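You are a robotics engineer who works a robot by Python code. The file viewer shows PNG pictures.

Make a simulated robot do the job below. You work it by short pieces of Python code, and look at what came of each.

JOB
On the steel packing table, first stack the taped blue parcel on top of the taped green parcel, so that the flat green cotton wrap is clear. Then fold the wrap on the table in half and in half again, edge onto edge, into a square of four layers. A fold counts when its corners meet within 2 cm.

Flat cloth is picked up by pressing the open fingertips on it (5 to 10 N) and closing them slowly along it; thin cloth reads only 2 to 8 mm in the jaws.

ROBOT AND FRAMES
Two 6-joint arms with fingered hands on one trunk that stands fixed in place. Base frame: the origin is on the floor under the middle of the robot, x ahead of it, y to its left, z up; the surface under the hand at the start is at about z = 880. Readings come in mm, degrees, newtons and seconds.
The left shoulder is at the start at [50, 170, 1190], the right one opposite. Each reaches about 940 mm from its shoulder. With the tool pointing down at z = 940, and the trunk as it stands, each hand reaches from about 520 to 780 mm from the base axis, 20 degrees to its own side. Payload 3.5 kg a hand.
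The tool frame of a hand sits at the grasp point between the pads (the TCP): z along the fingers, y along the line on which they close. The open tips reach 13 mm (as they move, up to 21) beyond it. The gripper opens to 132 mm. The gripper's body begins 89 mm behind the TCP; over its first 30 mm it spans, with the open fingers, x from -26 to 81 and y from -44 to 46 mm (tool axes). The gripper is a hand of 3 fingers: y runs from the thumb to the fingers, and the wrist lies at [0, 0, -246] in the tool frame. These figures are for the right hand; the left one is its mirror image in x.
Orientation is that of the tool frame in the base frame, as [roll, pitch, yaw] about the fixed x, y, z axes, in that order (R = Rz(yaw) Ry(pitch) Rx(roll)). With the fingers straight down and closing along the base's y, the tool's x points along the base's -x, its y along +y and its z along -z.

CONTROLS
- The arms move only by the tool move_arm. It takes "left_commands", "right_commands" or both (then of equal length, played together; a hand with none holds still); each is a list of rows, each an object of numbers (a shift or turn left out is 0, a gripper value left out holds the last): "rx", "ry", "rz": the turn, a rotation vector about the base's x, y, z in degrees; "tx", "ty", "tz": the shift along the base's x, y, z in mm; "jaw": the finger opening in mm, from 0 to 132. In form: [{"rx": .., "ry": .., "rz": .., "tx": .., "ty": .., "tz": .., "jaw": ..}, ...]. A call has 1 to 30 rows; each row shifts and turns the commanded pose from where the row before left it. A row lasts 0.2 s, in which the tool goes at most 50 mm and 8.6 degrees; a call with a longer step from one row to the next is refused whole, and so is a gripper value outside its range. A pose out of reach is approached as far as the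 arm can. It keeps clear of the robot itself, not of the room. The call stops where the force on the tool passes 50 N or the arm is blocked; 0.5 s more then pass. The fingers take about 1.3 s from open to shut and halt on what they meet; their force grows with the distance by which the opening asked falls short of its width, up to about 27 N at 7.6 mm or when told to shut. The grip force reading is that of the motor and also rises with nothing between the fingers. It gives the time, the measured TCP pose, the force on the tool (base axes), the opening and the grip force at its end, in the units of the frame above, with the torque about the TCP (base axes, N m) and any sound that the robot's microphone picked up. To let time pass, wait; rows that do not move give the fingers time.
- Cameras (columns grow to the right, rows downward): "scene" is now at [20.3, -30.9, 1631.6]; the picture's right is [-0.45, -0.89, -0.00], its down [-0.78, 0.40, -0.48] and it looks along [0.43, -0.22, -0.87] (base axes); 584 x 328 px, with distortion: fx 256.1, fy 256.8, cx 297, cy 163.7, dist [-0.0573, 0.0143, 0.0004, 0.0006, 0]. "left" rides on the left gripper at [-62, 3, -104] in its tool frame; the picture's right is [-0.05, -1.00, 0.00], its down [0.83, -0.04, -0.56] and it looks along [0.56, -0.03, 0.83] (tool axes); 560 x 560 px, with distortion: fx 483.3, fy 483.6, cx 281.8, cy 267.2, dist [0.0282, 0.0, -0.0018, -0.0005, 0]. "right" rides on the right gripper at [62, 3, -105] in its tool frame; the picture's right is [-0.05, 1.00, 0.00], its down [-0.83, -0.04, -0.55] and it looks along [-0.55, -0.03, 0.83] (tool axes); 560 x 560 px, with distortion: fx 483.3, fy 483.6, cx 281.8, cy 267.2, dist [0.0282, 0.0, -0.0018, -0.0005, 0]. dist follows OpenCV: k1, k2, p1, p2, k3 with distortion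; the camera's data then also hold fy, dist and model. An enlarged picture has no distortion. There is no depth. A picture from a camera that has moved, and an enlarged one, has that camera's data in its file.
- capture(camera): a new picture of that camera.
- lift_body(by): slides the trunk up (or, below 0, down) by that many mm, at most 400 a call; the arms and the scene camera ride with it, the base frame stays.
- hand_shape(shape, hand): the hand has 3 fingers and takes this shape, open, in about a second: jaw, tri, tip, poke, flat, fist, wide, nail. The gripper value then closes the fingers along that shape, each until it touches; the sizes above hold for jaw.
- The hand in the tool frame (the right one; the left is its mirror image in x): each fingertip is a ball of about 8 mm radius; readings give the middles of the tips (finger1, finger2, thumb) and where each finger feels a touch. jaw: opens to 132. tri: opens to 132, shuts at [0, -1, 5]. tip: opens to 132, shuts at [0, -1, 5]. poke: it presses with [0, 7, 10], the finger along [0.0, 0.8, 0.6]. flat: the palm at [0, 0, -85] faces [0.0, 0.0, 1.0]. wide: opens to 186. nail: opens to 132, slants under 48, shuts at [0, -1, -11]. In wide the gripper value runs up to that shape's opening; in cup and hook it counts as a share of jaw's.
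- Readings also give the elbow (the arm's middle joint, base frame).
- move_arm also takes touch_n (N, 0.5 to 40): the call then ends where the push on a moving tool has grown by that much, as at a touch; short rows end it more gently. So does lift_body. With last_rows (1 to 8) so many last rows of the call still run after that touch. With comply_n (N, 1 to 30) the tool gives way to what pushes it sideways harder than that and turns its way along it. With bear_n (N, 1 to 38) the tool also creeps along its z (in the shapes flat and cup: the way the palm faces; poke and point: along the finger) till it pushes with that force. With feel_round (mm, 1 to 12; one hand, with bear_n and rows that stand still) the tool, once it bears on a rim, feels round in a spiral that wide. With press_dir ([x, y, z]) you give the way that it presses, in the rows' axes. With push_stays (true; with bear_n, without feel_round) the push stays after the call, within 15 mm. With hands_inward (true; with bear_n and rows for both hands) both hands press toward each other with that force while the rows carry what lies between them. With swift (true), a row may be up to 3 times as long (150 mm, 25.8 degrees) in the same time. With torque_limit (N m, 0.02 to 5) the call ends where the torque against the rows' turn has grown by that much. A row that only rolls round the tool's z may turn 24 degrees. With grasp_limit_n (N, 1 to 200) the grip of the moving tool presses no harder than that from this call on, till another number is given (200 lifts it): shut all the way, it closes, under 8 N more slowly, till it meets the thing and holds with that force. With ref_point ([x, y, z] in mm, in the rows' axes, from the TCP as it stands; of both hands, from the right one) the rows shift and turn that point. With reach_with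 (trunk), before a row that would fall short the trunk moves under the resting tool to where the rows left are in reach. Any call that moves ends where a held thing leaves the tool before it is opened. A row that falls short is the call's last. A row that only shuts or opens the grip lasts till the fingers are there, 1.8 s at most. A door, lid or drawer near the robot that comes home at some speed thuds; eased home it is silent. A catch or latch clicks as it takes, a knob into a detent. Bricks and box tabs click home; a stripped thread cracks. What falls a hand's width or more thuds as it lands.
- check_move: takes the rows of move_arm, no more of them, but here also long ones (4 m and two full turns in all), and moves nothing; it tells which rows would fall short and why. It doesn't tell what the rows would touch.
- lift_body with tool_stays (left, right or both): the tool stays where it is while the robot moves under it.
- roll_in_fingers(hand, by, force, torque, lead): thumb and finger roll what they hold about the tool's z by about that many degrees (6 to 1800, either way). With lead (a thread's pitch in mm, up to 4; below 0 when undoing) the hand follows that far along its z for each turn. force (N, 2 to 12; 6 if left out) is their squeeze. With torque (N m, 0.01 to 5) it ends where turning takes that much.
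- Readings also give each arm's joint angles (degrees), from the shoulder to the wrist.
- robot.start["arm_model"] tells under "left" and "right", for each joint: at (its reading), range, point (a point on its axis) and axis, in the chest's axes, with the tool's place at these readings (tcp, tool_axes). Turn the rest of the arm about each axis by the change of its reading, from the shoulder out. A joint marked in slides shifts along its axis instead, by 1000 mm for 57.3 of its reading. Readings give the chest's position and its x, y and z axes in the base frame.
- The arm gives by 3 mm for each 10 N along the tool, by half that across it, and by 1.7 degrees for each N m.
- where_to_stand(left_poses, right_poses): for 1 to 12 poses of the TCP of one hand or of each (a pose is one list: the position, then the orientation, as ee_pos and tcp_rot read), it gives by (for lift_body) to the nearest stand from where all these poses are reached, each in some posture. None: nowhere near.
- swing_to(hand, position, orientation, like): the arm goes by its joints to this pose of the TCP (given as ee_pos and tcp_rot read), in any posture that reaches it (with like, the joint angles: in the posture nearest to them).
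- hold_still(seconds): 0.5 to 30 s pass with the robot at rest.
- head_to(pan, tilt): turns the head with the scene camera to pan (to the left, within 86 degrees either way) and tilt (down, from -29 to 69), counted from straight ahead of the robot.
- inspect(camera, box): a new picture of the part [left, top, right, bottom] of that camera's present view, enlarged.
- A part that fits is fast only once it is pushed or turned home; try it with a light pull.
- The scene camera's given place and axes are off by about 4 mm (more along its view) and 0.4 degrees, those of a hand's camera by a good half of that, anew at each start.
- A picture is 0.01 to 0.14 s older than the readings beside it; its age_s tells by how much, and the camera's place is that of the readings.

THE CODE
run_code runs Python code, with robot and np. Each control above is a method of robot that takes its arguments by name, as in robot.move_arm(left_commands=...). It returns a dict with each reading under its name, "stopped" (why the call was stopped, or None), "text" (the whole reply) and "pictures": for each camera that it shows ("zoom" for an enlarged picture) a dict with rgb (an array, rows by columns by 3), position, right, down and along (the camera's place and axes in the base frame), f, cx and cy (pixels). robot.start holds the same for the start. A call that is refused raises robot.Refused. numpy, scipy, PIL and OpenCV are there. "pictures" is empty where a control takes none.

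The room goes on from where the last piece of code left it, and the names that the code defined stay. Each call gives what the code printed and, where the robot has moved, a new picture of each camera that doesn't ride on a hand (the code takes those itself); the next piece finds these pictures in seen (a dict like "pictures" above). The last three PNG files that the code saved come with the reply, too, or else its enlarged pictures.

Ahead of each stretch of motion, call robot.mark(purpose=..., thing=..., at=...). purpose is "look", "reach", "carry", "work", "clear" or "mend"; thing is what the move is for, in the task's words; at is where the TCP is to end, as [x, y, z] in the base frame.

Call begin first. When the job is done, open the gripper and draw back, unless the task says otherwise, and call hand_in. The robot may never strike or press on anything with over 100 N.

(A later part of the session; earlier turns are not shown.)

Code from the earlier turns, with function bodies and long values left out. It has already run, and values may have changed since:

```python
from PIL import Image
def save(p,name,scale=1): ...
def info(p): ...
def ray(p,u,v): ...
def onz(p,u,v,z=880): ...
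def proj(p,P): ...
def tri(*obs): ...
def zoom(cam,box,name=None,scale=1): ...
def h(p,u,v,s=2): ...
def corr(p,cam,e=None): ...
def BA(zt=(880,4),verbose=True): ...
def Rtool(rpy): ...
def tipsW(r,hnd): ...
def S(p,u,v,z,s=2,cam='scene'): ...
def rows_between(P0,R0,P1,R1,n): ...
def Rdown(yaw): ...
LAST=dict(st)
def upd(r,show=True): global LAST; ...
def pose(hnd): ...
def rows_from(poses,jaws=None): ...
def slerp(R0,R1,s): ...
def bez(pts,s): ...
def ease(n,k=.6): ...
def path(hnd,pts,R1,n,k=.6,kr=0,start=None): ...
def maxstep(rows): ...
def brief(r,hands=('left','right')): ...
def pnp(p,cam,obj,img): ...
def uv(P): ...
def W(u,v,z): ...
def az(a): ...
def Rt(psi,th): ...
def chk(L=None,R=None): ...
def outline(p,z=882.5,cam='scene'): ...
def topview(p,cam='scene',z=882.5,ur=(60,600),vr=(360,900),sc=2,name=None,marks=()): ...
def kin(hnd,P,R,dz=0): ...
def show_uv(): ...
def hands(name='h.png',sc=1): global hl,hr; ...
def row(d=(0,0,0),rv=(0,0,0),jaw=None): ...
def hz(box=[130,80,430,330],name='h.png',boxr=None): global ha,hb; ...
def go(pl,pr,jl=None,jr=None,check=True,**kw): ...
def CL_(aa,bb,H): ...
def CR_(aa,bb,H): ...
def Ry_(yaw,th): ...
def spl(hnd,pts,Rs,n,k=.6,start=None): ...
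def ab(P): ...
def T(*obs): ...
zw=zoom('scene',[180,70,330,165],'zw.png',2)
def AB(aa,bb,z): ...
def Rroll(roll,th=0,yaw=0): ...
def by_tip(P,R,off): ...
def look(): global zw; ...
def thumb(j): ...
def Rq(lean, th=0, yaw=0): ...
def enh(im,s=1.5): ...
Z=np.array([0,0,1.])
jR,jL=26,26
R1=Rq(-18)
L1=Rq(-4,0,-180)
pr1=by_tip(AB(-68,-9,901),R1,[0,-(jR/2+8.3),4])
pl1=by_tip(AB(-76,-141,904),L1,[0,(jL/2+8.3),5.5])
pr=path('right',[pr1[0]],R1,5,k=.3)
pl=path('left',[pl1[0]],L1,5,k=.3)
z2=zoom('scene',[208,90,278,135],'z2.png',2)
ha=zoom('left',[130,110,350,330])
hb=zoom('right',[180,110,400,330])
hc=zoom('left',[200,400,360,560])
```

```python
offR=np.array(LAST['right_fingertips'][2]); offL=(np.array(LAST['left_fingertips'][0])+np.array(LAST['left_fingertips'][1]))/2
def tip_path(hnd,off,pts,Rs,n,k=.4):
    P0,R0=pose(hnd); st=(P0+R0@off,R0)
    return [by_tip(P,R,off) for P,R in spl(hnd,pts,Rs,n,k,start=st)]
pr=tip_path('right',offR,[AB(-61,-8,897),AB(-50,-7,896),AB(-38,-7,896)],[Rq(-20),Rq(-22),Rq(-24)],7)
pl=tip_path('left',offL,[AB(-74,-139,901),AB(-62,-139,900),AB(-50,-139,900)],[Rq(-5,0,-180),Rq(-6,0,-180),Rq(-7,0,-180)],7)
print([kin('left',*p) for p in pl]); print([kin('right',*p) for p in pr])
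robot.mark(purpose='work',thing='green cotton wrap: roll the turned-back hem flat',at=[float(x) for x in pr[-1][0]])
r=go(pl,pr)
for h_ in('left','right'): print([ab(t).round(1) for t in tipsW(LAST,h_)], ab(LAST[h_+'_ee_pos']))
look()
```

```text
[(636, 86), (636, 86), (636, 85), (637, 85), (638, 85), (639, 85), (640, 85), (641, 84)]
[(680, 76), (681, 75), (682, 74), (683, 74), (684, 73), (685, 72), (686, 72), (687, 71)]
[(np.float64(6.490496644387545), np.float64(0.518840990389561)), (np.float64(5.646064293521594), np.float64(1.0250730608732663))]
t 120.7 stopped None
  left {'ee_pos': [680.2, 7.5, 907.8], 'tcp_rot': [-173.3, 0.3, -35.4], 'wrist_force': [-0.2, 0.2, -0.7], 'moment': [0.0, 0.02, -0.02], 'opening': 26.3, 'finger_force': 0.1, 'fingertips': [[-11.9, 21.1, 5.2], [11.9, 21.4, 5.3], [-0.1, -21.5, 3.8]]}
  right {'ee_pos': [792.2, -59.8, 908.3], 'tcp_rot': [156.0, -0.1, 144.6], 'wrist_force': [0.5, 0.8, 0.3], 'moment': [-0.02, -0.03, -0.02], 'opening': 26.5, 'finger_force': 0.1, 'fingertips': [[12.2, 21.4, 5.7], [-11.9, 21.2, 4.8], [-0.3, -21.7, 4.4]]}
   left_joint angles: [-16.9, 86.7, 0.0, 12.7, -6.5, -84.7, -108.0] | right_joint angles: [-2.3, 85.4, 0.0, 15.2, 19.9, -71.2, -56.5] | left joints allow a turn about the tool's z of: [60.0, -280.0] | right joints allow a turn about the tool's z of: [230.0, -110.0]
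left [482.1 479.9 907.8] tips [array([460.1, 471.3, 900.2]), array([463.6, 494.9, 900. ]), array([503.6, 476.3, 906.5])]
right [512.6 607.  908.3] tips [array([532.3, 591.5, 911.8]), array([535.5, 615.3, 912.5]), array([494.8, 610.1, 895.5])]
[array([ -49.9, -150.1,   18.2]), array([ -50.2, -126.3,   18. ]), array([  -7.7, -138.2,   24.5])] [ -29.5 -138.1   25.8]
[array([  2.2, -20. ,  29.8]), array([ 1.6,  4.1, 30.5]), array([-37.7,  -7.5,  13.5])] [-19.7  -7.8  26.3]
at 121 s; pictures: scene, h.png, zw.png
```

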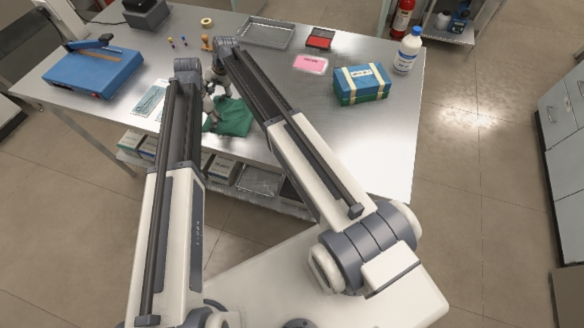

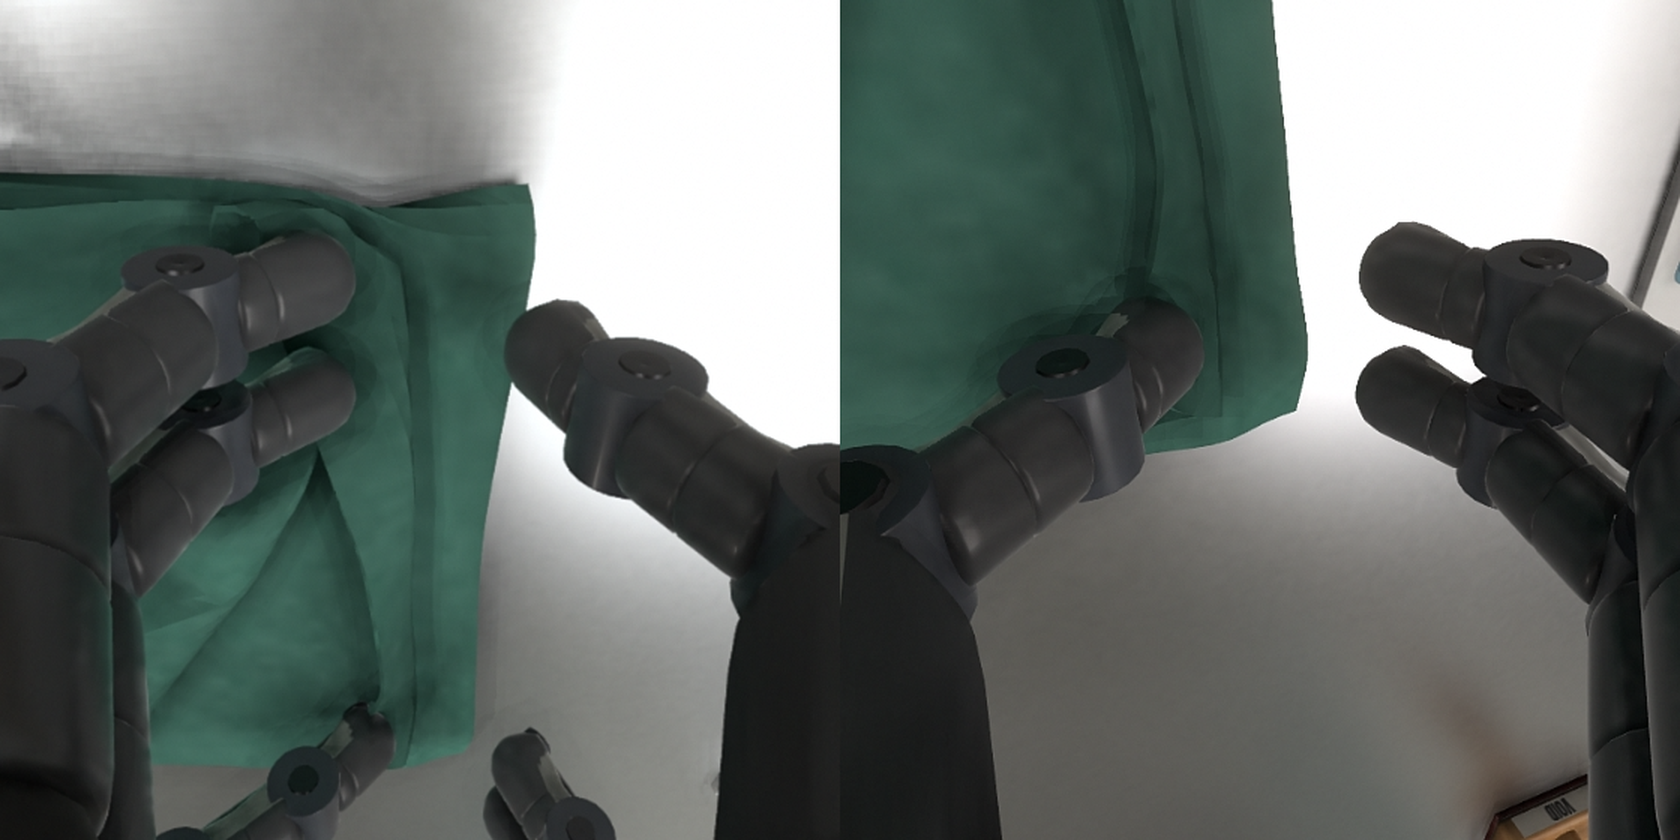

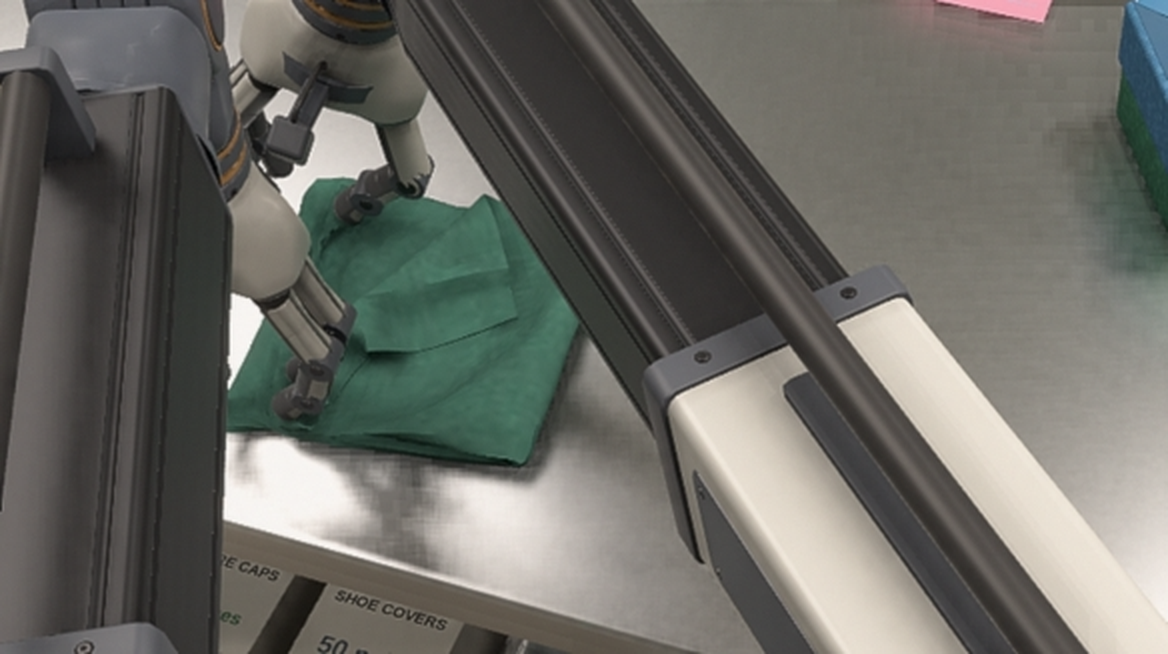

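```python
z2=zoom('scene',[205,90,275,135],'z2.png',2)
ha=zoom('left',[120,100,380,360]); hb=zoom('right',[150,130,330,310]); hc=zoom('left',[190,400,350,560])
Image.fromarray(np.hstack([enh(ha['rgb']),enh(hb['rgb'])])).save('h.png')
Image.fromarray(enh(hc['rgb'])).save('hc.png')
for (x,y,z) in [(524,465,884),(530,450,893),(580,320,890),(515,317,890),(487,196,886),(230,430,884),(315,180,884),(302,205,884)]:
    print('S',(x,y),ab(S(zw,x,y,z)).round(1))
for (x,y,z) in [(1220,410,888),(1218,300,888),(1175,5,888),(1120,5,892),(1155,200,892),(1297,410,884),(1307,350,884),(1272,5,884)]:
    print('R',(x,y),ab(S(hr,x-840,y,z,1.5,'right')).round(1))
for (x,y,z) in [(215,207,896),(320,450,895),(378,680,892),(400,260,892),(410,400,890),(413,700,888),(528,185,886),(487,520,884),(473,748,884)]:
    print('L',(x,y),ab(S(hl,x,y,z,1.5,'left')).round(1))
```

```text
S (524, 465) [-177.1 -161.2    2. ]
S (530, 450) [-181.1 -157.5   11. ]
S (580, 320) [-186.3  -67.     8. ]
S (515, 317) [-150.6  -69.8    8. ]
S (487, 196) [-111.2   18.1    4. ]
S (230, 430) [ -16.8 -160.7    2. ]
S (315, 180) [-8.  18.5  2. ]
S (302, 205) [-6.3 -1.3  2. ]
R (1220, 410) [-26.6  13.7   6. ]
R (1218, 300) [-24.8 -10.1   6. ]
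R (1175, 5) [-27.1 -57.4   6. ]
R (1120, 5) [-36.1 -58.4  10. ]
R (1155, 200) [-35.  -31.6  10. ]
R (1297, 410) [-7.8 22.2  2. ]
R (1307, 350) [-5.   7.8  2. ]
R (1272, 5) [ -9.9 -55.7   2. ]
L (215, 207) [ -63.6 -160.3   14. ]
L (320, 450) [ -49.  -111.4   13. ]
L (378, 680) [-36.1 -32.9  10. ]
L (400, 260) [ -34.  -149.9   10. ]
L (410, 400) [ -30.9 -119.4    8. ]
L (413, 700) [-25.8 -17.2   6. ]
L (528, 185) [ -11.3 -161.3    4. ]
L (487, 520) [-10.2 -80.3   2. ]
L (473, 748) [-5.2 15.8  2. ]
at 121 s; pictures: z2.png, h.png, hc.png
```

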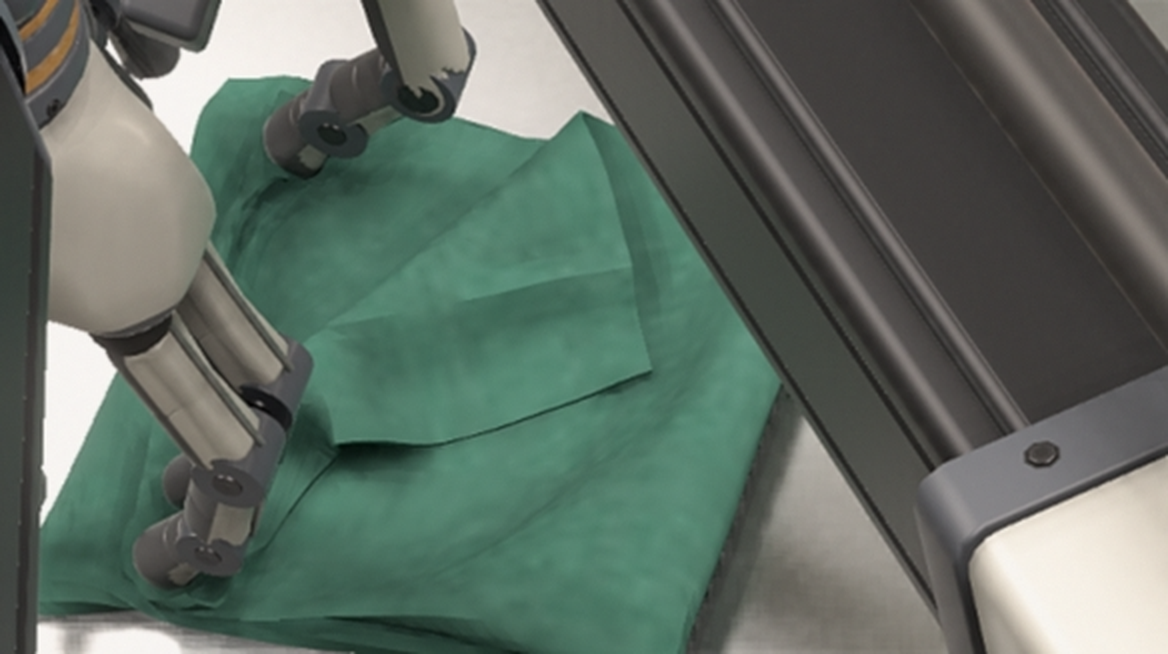

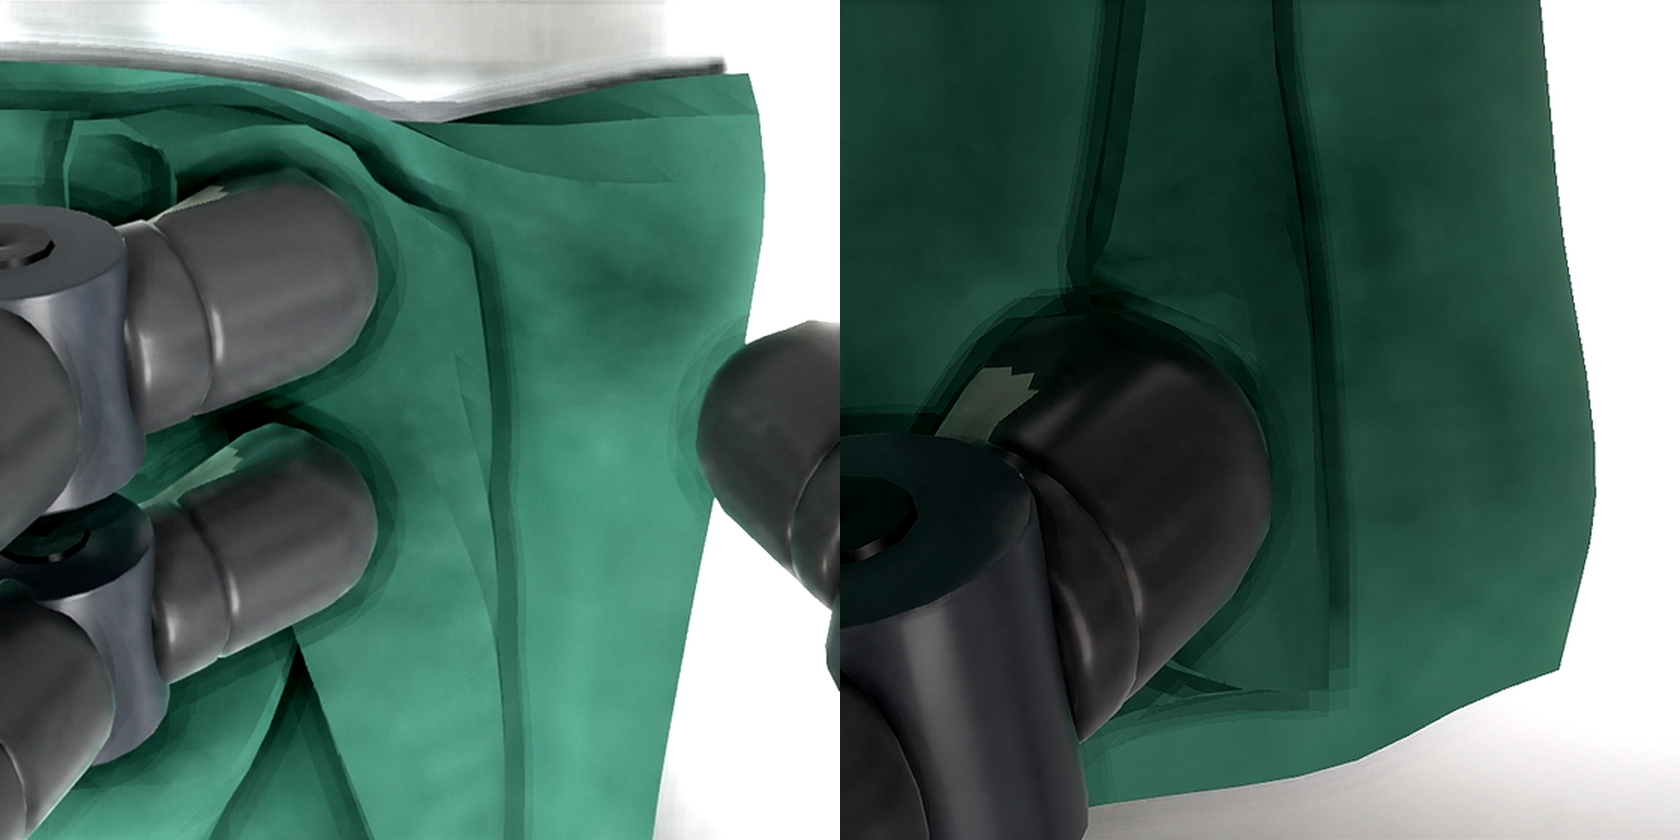

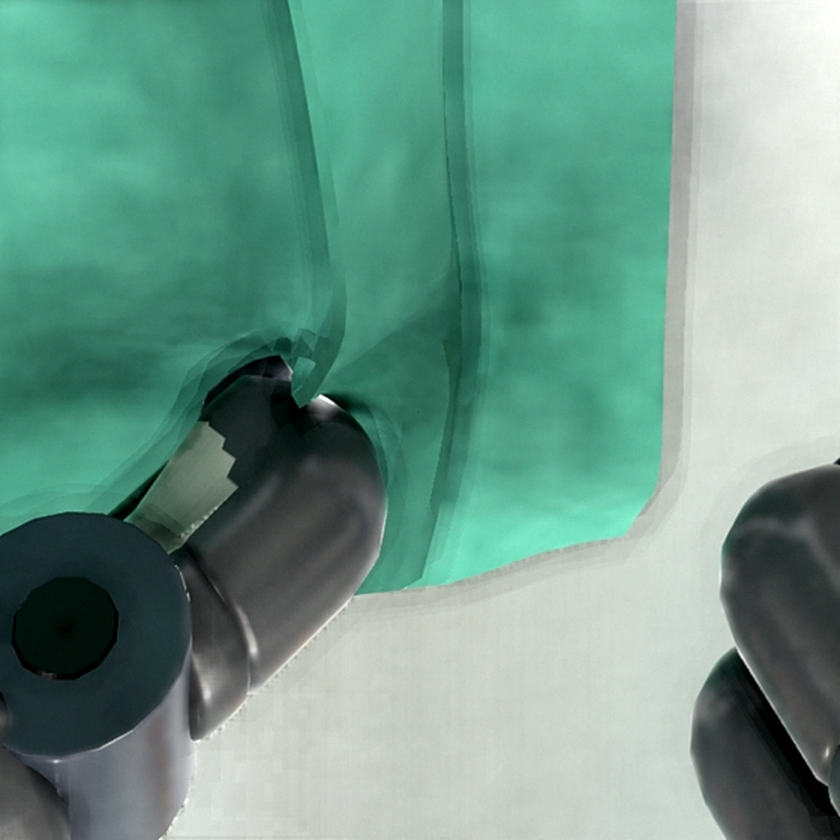

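```python
pr=tip_path('right',offR,[AB(-24,-5,895.5),AB(-10,-3,895.5)],[Rq(-28),Rq(-32)],6)
print([kin('right',*p) for p in pr])
robot.mark(purpose='work',thing='green cotton wrap: roll the far corner flat',at=[float(x) for x in pr[-1][0]])
r=go(None,pr)
for h_ in('left','right'): print([ab(t).round(1) for t in tipsW(LAST,h_)], ab(LAST[h_+'_ee_pos']))
look()
hc=zoom('left',[190,400,350,560]); hb=zoom('right',[120,130,330,340])
Image.fromarray(np.hstack([enh(hc['rgb']),enh(hb['rgb'])])).save('hc.png')
```

```text
[(687, 71), (687, 71), (688, 70), (688, 69), (688, 68), (689, 67), (689, 66)]
[(np.float64(5.167811822387964), np.float64(1.5708133548702086))]
t 122.4 stopped None
  left {'ee_pos': [680.2, 7.5, 907.8], 'tcp_rot': [-173.2, 0.3, -35.4], 'wrist_force': [0.1, -0.6, 0.0], 'moment': [0.03, -0.01, 0.01], 'opening': 26.3, 'finger_force': 0.0, 'fingertips': [[-11.9, 21.1, 5.2], [11.9, 21.4, 5.3], [-0.1, -21.5, 3.8]]}
  right {'ee_pos': [812.5, -41.8, 909.8], 'tcp_rot': [147.7, 0.2, 144.5], 'wrist_force': [0.4, 0.8, 0.0], 'moment': [0.01, 0.0, 0.0], 'opening': 26.5, 'finger_force': 0.1, 'fingertips': [[12.2, 21.4, 5.7], [-11.9, 21.2, 4.8], [-0.3, -21.7, 4.4]]}
   left_joint angles: [-16.9, 86.7, 0.0, 12.7, -6.5, -84.7, -108.0] | right_joint angles: [-1.8, 84.2, 0.0, 15.3, 27.7, -65.8, -60.2] | right joints allow a turn about the tool's z of: [230.0, -110.0]
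left [482.1 479.9 907.8] tips [array([460.1, 471.3, 900.2]), array([463.6, 494.9, 899.9]), array([503.6, 476.3, 906.6])]
right [539.7 608.8 909.8] tips [array([558.6, 593.4, 916.4]), array([561.8, 617.3, 917.1]), array([523.9, 611.7, 894.5])]
[array([ -49.9, -150.1,   18.2]), array([ -50.2, -126.3,   17.9]), array([  -7.7, -138.2,   24.6])] [ -29.5 -138.1   25.8]
[array([ 27.9, -13.8,  34.4]), array([27.2, 10.3, 35.1]), array([-9.3, -1.3, 12.5])] [ 6.7 -1.6 27.8]
at 122 s; pictures: scene, h.png, zw.png, hc.png
```

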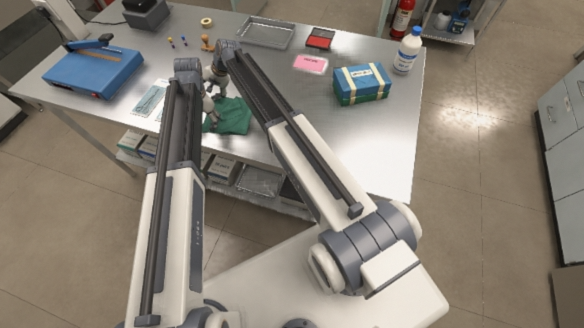

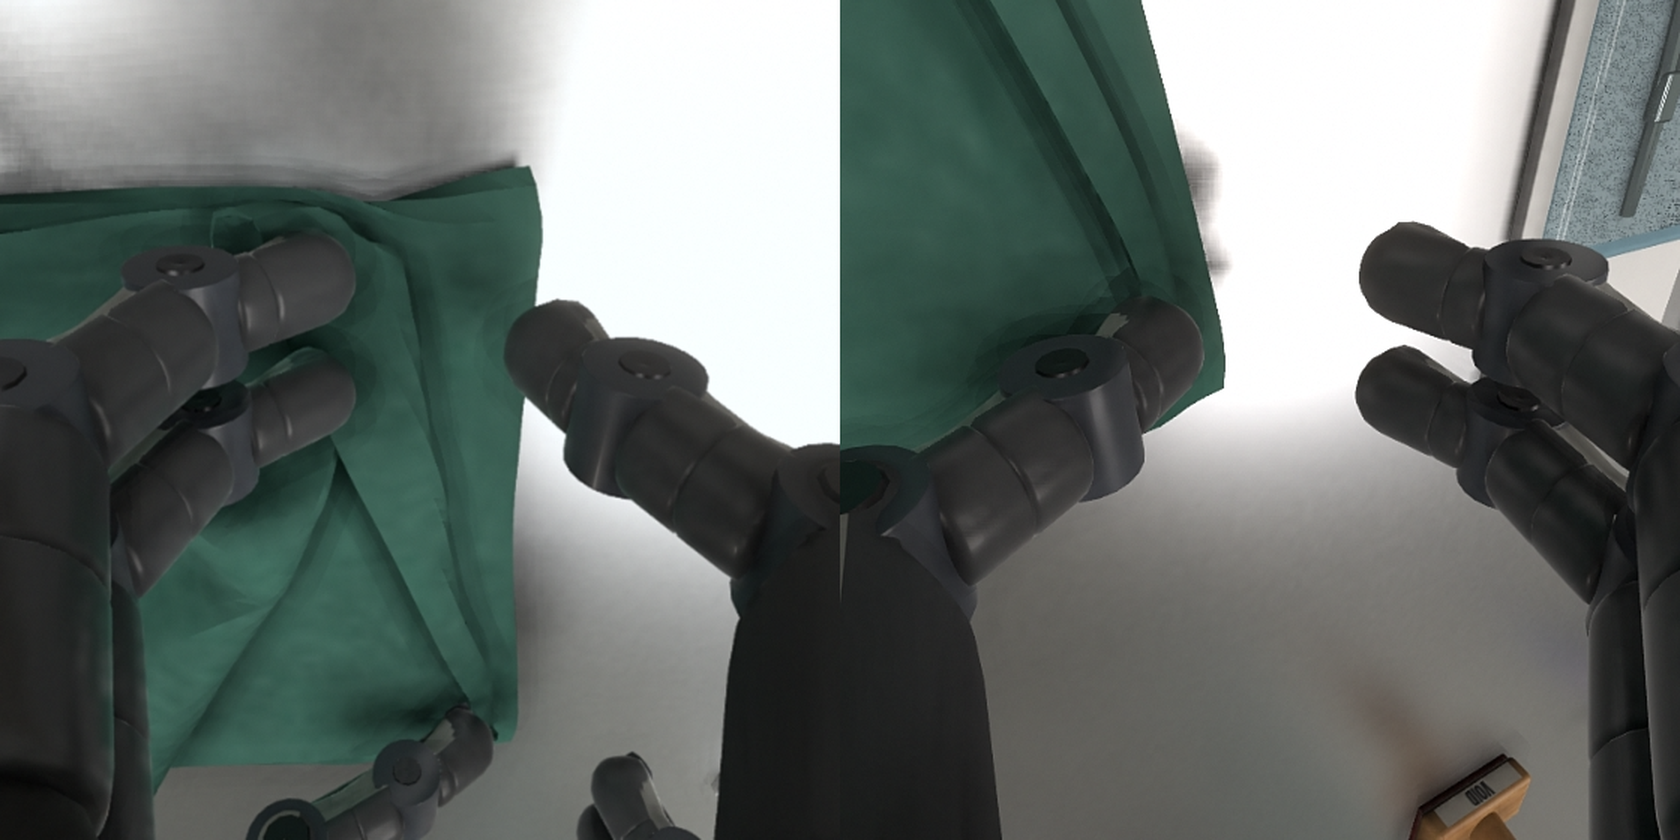

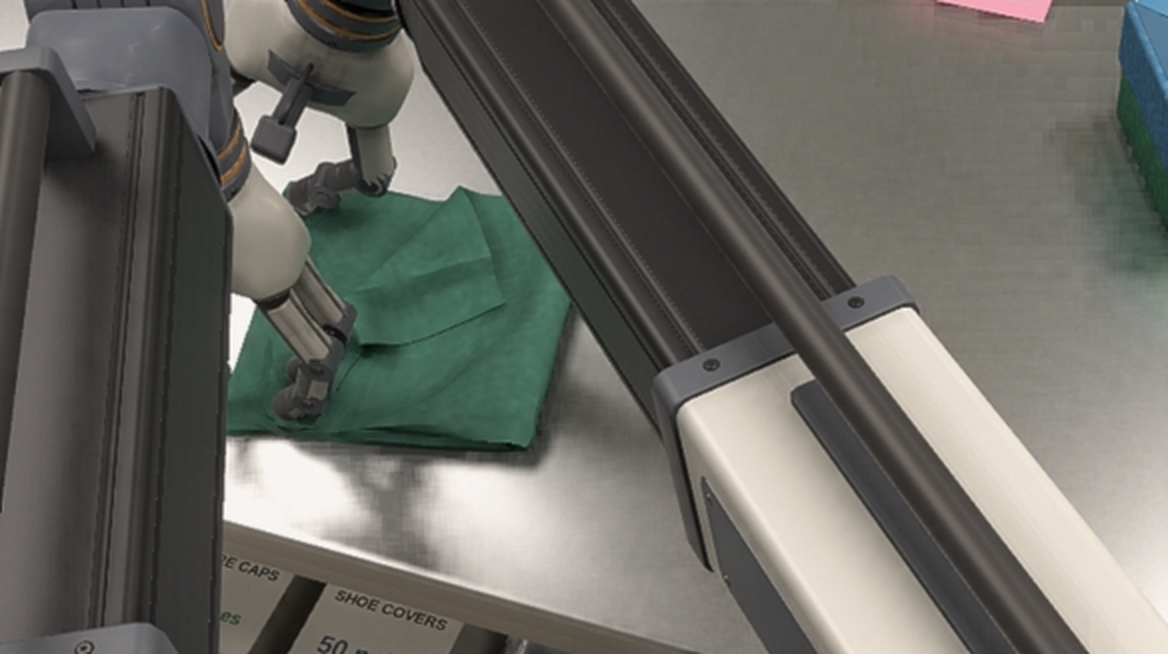

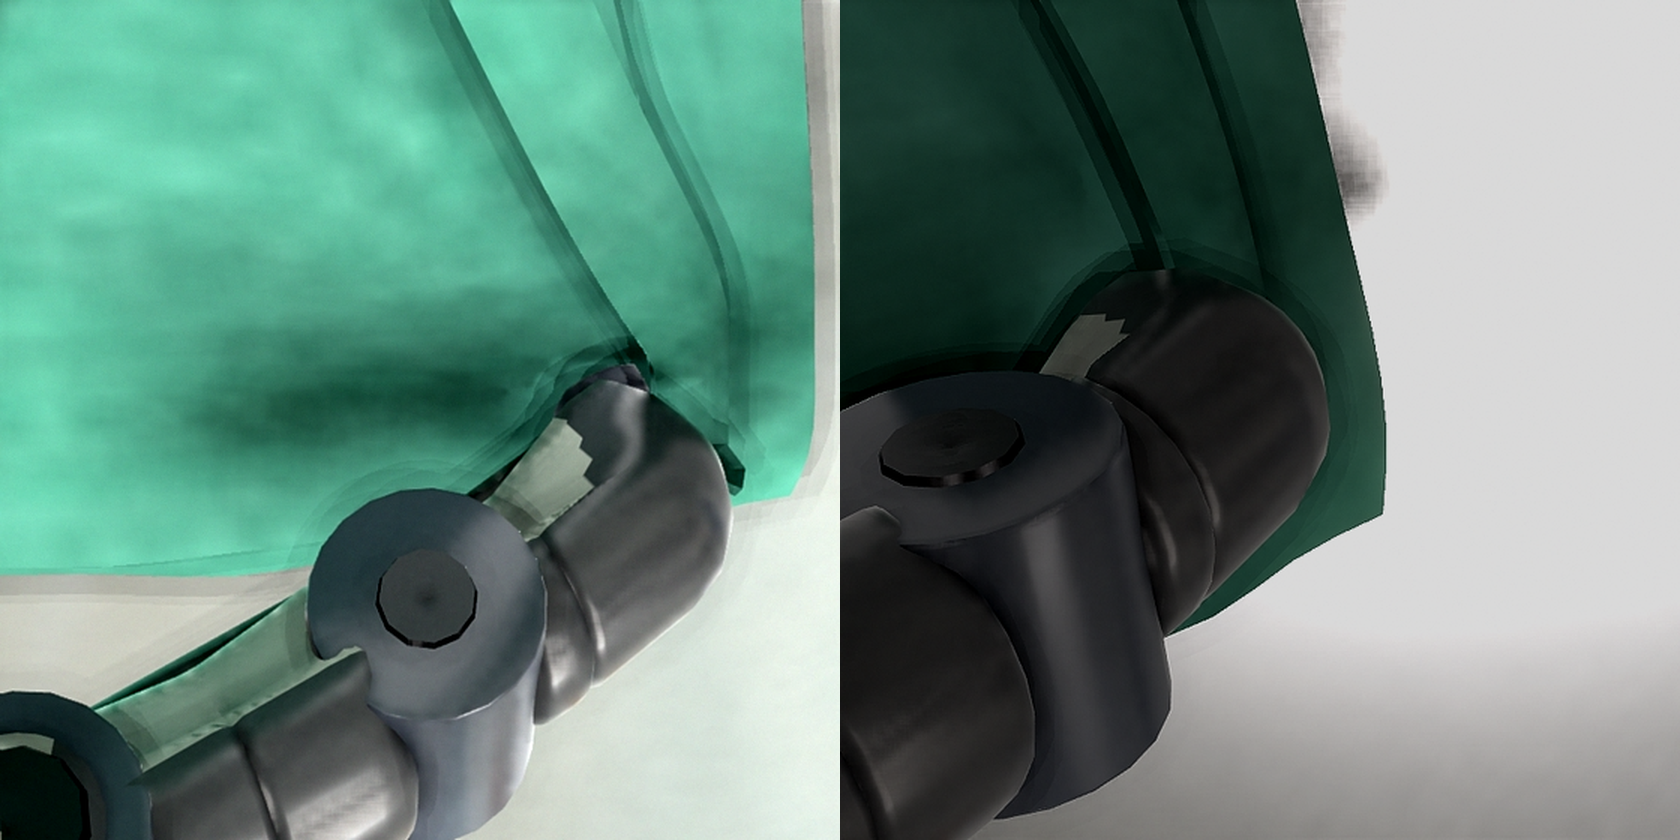

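```python
for (x,y,z) in [(527,450,884),(532,435,893),(572,303,890),(504,306,890),(460,186,886),(230,434,884)]:
    print('S',(x,y),ab(S(zw,x,y,z)).round(1))
for (x,y,z) in [(1224,388,884),(1142,3,884),(1060,5,888),(985,5,890),(1130,270,890)]:
    print('R',(x,y),ab(S(hr,x-840,y,z,1.5,'right')).round(1))
for (x,y,z) in [(215,212,896),(335,450,895),(470,700,890),(405,260,892),(425,400,890),(490,690,888),(529,167,886),(516,520,884),(512,738,884)]:
    print('L',(x,y),ab(S(hl,x,y,z,1.5,'left')).round(1))
pr=tip_path('right',offR,[AB(-20,-4,920),AB(-80,-30,940),AB(-130,-90,932),AB(-145,-128,905)],[Rq(-32),Rq(-34),Rq(-37),Rq(-38)],14)
print([kin('right',*p) for p in pr]); print(maxstep(rows_from(pr)))
print(robot.check_move(right_commands=rows_from(pr,[None]*4+[20,14,8]+[None]*7))['text'])
print(robot.start['arm_model']['left'].keys() if isinstance(robot.start['arm_model']['left'],dict) else '')
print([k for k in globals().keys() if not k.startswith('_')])
```

```text
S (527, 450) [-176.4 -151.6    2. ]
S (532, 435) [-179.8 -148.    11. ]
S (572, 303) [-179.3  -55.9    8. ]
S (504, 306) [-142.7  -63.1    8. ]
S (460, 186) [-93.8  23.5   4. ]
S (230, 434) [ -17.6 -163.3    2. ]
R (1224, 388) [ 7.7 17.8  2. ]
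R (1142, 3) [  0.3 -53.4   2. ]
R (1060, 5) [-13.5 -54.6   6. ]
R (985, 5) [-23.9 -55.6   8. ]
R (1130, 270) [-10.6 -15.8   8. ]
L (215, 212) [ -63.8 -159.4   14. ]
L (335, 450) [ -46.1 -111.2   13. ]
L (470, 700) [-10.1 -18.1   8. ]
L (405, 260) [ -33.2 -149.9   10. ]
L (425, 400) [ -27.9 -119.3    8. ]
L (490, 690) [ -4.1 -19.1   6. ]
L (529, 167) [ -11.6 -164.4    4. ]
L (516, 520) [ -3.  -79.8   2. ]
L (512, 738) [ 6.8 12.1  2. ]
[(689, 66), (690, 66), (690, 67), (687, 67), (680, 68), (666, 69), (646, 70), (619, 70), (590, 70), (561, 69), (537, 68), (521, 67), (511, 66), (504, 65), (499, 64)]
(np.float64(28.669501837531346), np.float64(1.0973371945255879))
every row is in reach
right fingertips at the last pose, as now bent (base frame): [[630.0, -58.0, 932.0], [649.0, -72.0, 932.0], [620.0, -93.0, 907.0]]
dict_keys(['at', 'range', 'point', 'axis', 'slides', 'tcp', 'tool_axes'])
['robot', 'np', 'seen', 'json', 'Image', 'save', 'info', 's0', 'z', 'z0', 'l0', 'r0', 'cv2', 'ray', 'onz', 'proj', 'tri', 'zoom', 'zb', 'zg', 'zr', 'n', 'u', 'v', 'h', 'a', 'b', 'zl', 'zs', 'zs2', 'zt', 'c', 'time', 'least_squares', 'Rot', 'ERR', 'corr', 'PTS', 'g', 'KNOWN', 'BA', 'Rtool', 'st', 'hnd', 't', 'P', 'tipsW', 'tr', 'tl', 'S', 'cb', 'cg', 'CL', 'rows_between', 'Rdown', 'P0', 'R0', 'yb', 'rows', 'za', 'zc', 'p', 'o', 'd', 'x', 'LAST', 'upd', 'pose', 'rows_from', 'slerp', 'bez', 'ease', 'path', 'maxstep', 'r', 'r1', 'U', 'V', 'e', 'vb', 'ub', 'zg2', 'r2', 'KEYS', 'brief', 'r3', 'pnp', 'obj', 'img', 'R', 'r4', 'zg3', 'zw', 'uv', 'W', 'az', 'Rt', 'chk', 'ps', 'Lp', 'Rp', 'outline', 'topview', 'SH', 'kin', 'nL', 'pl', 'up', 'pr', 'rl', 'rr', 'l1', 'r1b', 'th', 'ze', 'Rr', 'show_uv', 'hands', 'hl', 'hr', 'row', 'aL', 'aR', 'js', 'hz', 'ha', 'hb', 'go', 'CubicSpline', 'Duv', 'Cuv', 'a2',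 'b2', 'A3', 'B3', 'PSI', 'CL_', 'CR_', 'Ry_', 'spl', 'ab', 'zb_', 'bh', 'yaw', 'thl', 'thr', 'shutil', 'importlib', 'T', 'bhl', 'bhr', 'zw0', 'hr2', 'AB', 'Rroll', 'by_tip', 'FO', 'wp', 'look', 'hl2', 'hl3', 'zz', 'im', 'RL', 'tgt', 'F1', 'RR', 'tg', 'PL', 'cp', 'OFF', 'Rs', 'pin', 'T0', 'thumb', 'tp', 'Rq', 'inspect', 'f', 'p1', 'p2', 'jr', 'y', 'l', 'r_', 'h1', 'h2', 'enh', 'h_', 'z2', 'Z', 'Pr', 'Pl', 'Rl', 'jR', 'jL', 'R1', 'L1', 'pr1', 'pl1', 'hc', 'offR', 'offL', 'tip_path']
at 122 s; pictures: scene
```

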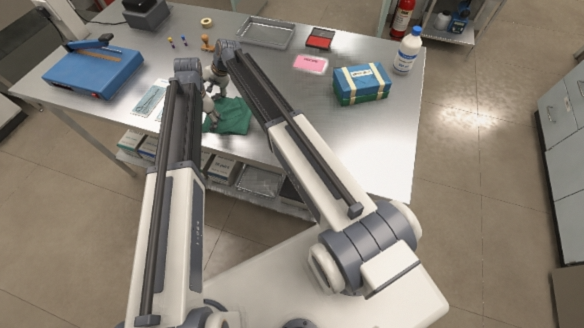

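```python
offT=np.array([0,-12.5,4.])
P0,R0=pose('right')
wps=[by_tip(AB(-20,-3,918),Rq(-32),offR),by_tip(AB(-80,-30,938),Rq(-34),offT),by_tip(AB(-132,-95,930),Rq(-37),offT),by_tip(AB(-146,-133,905),Rq(-38),offT)]
pr=spl('right',[w[0] for w in wps],[w[1] for w in wps],13,k=.4)
robot.mark(purpose='reach',thing='green cotton wrap: hold the folded layers down',at=[float(x) for x in by_tip(AB(-146,-133,896),Rq(-38),offT)[0]])
r=go(None,pr,None,[None]*3+[20,14,8]+[None]*7)
r=brief(robot.move_arm(right_commands=[row(-Z*3),row(-Z*2),row(),row(),row()],bear_n=4,press_dir=[0,0,-1],push_stays=True))
for h_ in('left','right'): print([ab(t).round(1) for t in tipsW(LAST,h_)], ab(LAST[h_+'_ee_pos']))
look()
```

```text
[(np.float64(32.777378816307895), np.float64(1.1869601181946399))]
t 125.5 stopped None
  left {'ee_pos': [680.3, 7.5, 907.7], 'tcp_rot': [-173.2, 0.3, -35.4], 'wrist_force': [-0.3, -0.6, -0.5], 'moment': [0.0, -0.05, 0.0], 'opening': 26.3, 'finger_force': 0.0, 'fingertips': [[-11.9, 21.1, 5.2], [11.9, 21.4, 5.3], [-0.1, -21.5, 3.8]]}
  right {'ee_pos': [619.2, -86.2, 918.5], 'tcp_rot': [142.5, -0.2, 145.0], 'wrist_force': [0.1, 1.1, 0.2], 'moment': [0.01, 0.04, 0.0], 'opening': 7.3, 'finger_force': 0.0, 'fingertips': [[12.8, 10.7, 4.5], [-11.9, 12.2, 4.7], [-0.1, -12.9, 3.7]]}
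   left_joint angles: [-16.9, 86.6, 0.0, 12.7, -6.5, -84.7, -108.0] | right_joint angles: [4.5, 81.2, 0.0, 4.0, 35.6, -64.7, -70.4] | right joints allow a turn about the tool's z of: [240.0, -100.0]
left [482.2 480.  907.7] tips [array([460.2, 471.4, 900.1]), array([463.7, 494.9, 899.8]), array([503.7, 476.4, 906.5])]
right [372.5 502.1 918.5] tips [array([381.5, 487.6, 921.5]), array([386.9, 511.7, 922.2]), array([364.7, 503.4, 907.7])]
t 126.8 stopped None
  left {'ee_pos': [680.3, 7.5, 907.7], 'tcp_rot': [-173.2, 0.3, -35.4], 'wrist_force': [-0.2, -0.8, -1.1], 'moment': [-0.01, -0.02, -0.01], 'opening': 26.3, 'finger_force': 0.1, 'fingertips': [[-11.9, 21.1, 5.2], [11.9, 21.4, 5.3], [-0.1, -21.5, 3.8]]}
  right {'ee_pos': [618.8, -84.6, 906.8], 'tcp_rot': [142.5, -0.2, 145.0], 'wrist_force': [-0.5, -0.6, -0.9], 'moment': [0.03, 0.0, 0.0], 'opening': 7.3, 'finger_force': 0.1, 'fingertips': [[12.8, 10.7, 4.5], [-11.9, 12.2, 4.7], [-0.1, -12.9, 3.7]]}
   left_mean force: [0.08, -0.06, 0.14] | left_joint angles: [-16.9, 86.6, 0.0, 12.7, -6.5, -84.7, -108.0] | right_mean force: [0.19, -0.22, -0.21] | right_still pressing with: 4 | right_joint angles: [4.5, 79.9, 0.0, 4.1, 35.9, -63.7, -71.2] | right joints allow a turn about the tool's z of: [240.0, -100.0]
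[array([ -49.8, -150. ,   18.1]), array([ -50.1, -126.2,   17.8]), array([  -7.7, -138.1,   24.5])] [ -29.5 -138.    25.7]
[array([-129. , -147.8,   27.8]), array([-127.6, -123.1,   28.5]), array([-148.2, -134.8,   14. ])] [-140.2 -134.9   24.8]
at 127 s; pictures: scene, h.png, zw.png
```

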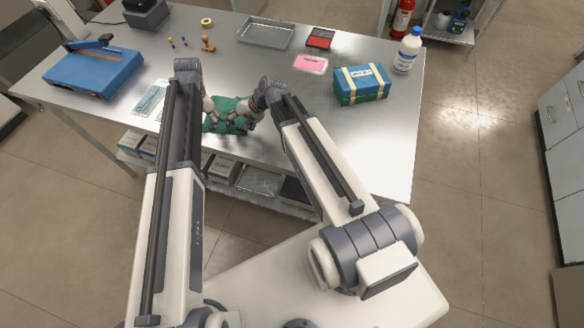

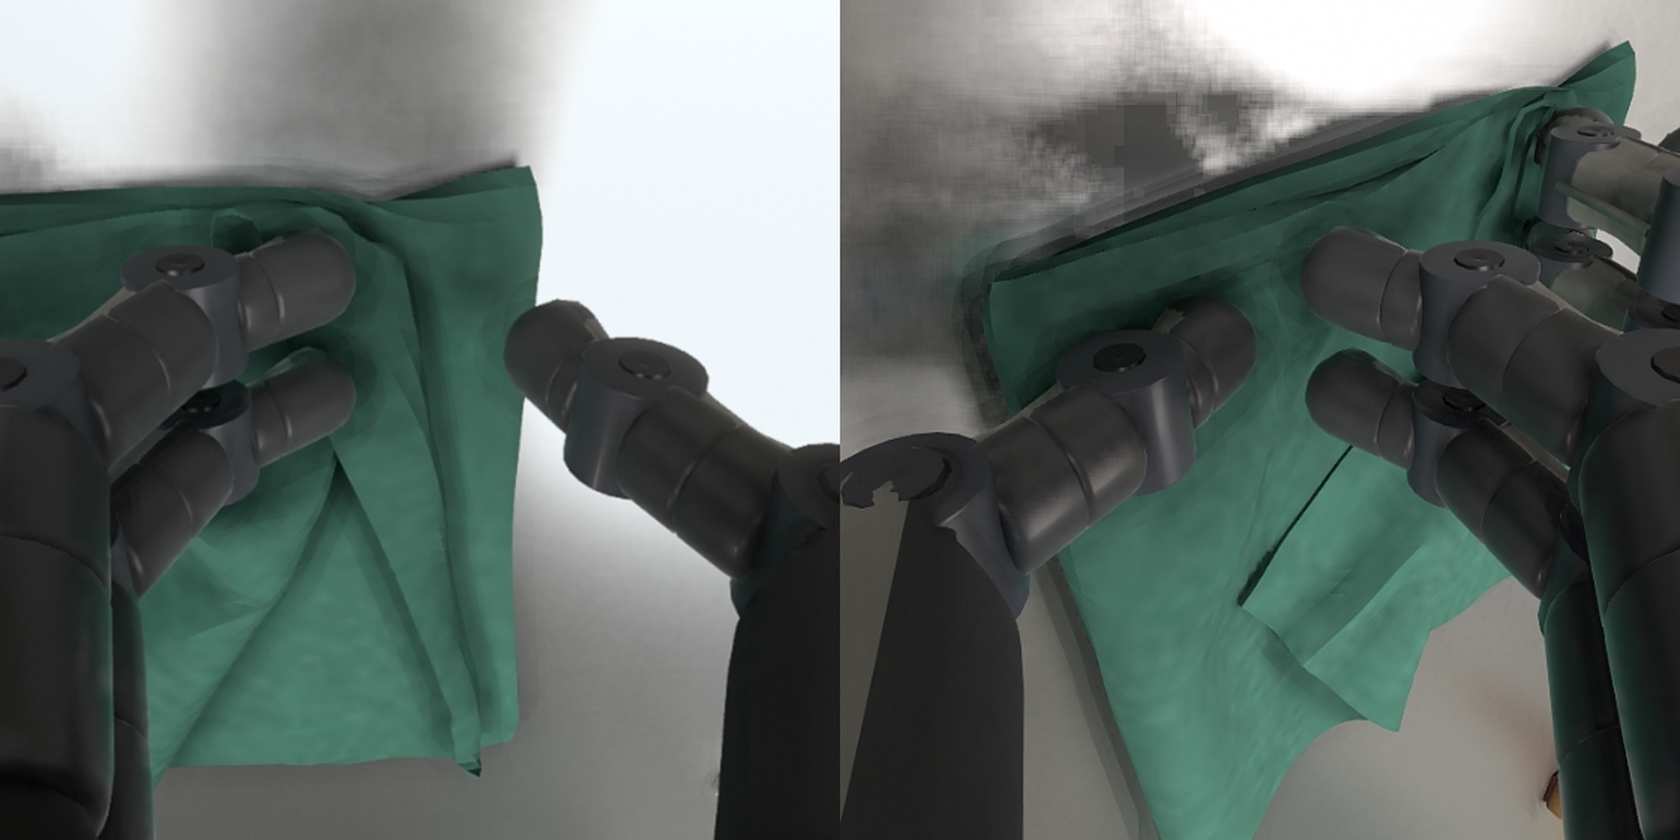

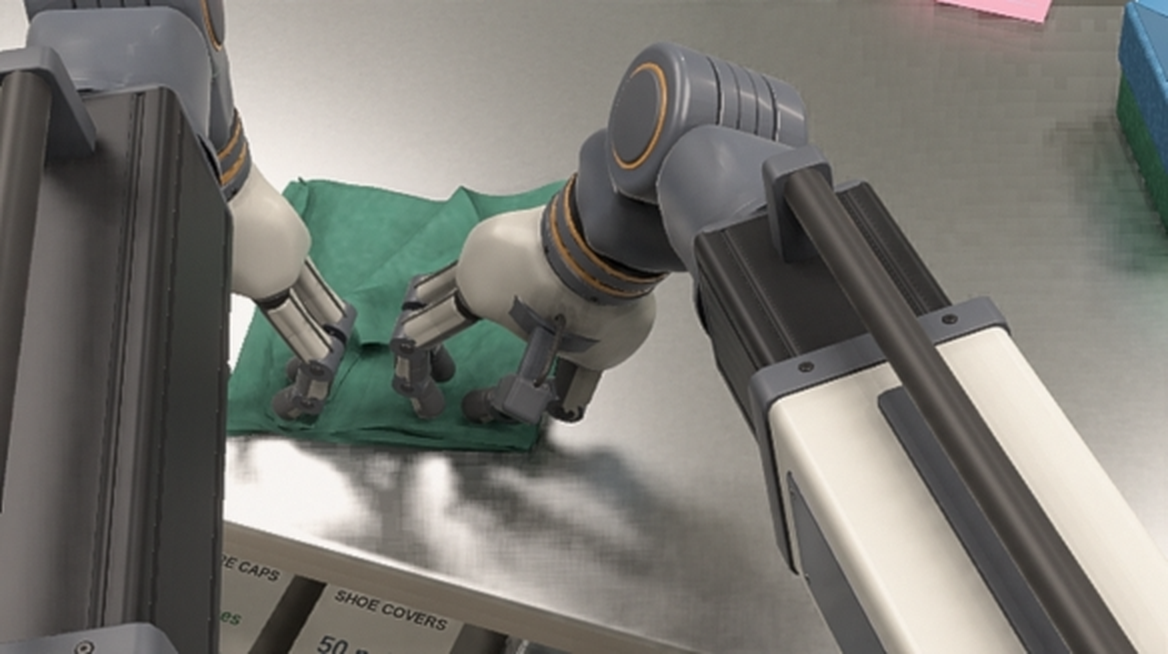

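```python
pl=tip_path('left',offL,[AB(-34,-139,899),AB(-18,-140,898)],[Rq(-8,0,-180),Rq(-9,0,-180)],7)
pl=[pl[0],pl[0]]+pl
print([kin('left',*p) for p in pl])
robot.mark(purpose='work',thing='green cotton wrap: roll the hem at the crease corner flat',at=[float(x) for x in pl[-1][0]])
r=go(pl,None)
for h_ in('left','right'): print([ab(t).round(1) for t in tipsW(LAST,h_)], ab(LAST[h_+'_ee_pos']))
look()
ha=zoom('left',[120,100,380,360]); hb=zoom('right',[400,0,560,160])
Image.fromarray(np.hstack([enh(ha['rgb']),enh(hb['rgb'])])).save('hc.png')
```

```text
[(643, 85), (643, 85), (643, 85), (644, 85), (644, 84), (644, 84), (645, 84), (646, 84), (647, 83), (648, 83)]
[(np.float64(5.4211996078445335), np.float64(0.39832081088070936))]
t 129.1 stopped None
  left {'ee_pos': [696.2, 35.5, 905.5], 'tcp_rot': [-171.0, -0.5, -35.4], 'wrist_force': [0.2, 0.1, 0.1], 'moment': [0.02, 0.02, 0.03], 'opening': 26.3, 'finger_force': 0.0, 'fingertips': [[-11.9, 21.1, 5.2], [11.9, 21.4, 5.3], [-0.1, -21.5, 3.8]]}
  right {'ee_pos': [619.0, -84.9, 901.9], 'tcp_rot': [142.5, -0.2, 145.0], 'wrist_force': [1.1, -0.5, 3.2], 'moment': [-0.02, -0.02, 0.01], 'opening': 8.3, 'finger_force': 0.1, 'fingertips': [[12.8, 10.7, 4.5], [-11.9, 12.2, 4.7], [0.5, -11.8, 2.7]]}
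   left_joint angles: [-14.8, 86.4, 0.0, 12.8, -8.4, -82.8, -109.7] | right_still pressing with: 4 | right_joint angles: [4.5, 79.2, 0.0, 4.1, 36.1, -63.1, -71.7] | left joints allow a turn about the tool's z of: [60.0, -280.0]
left [513.3 471.7 905.5] tips [array([491.6, 463.2, 897. ]), array([495.1, 486.7, 897. ]), array([534.8, 468.1, 905.1])]
right [373.3 501.  901.9] tips [array([382.3, 486.5, 904.9]), array([387.6, 510.7, 905.6]), array([365.6, 501.8, 892.6])]
[array([ -17.5, -153.1,   15. ]), array([ -17.8, -129.3,   15. ]), array([  24.4, -141.3,   23.1])] [   2.6 -141.2   23.5]
[array([-129.2, -147.5,   22.9]), array([-127.7, -122.8,   23.6]), array([-148. , -135.1,   10.6])] [-140.3 -134.6   19.9]
at 129 s; pictures: scene, h.png, zw.png, hc.png
```

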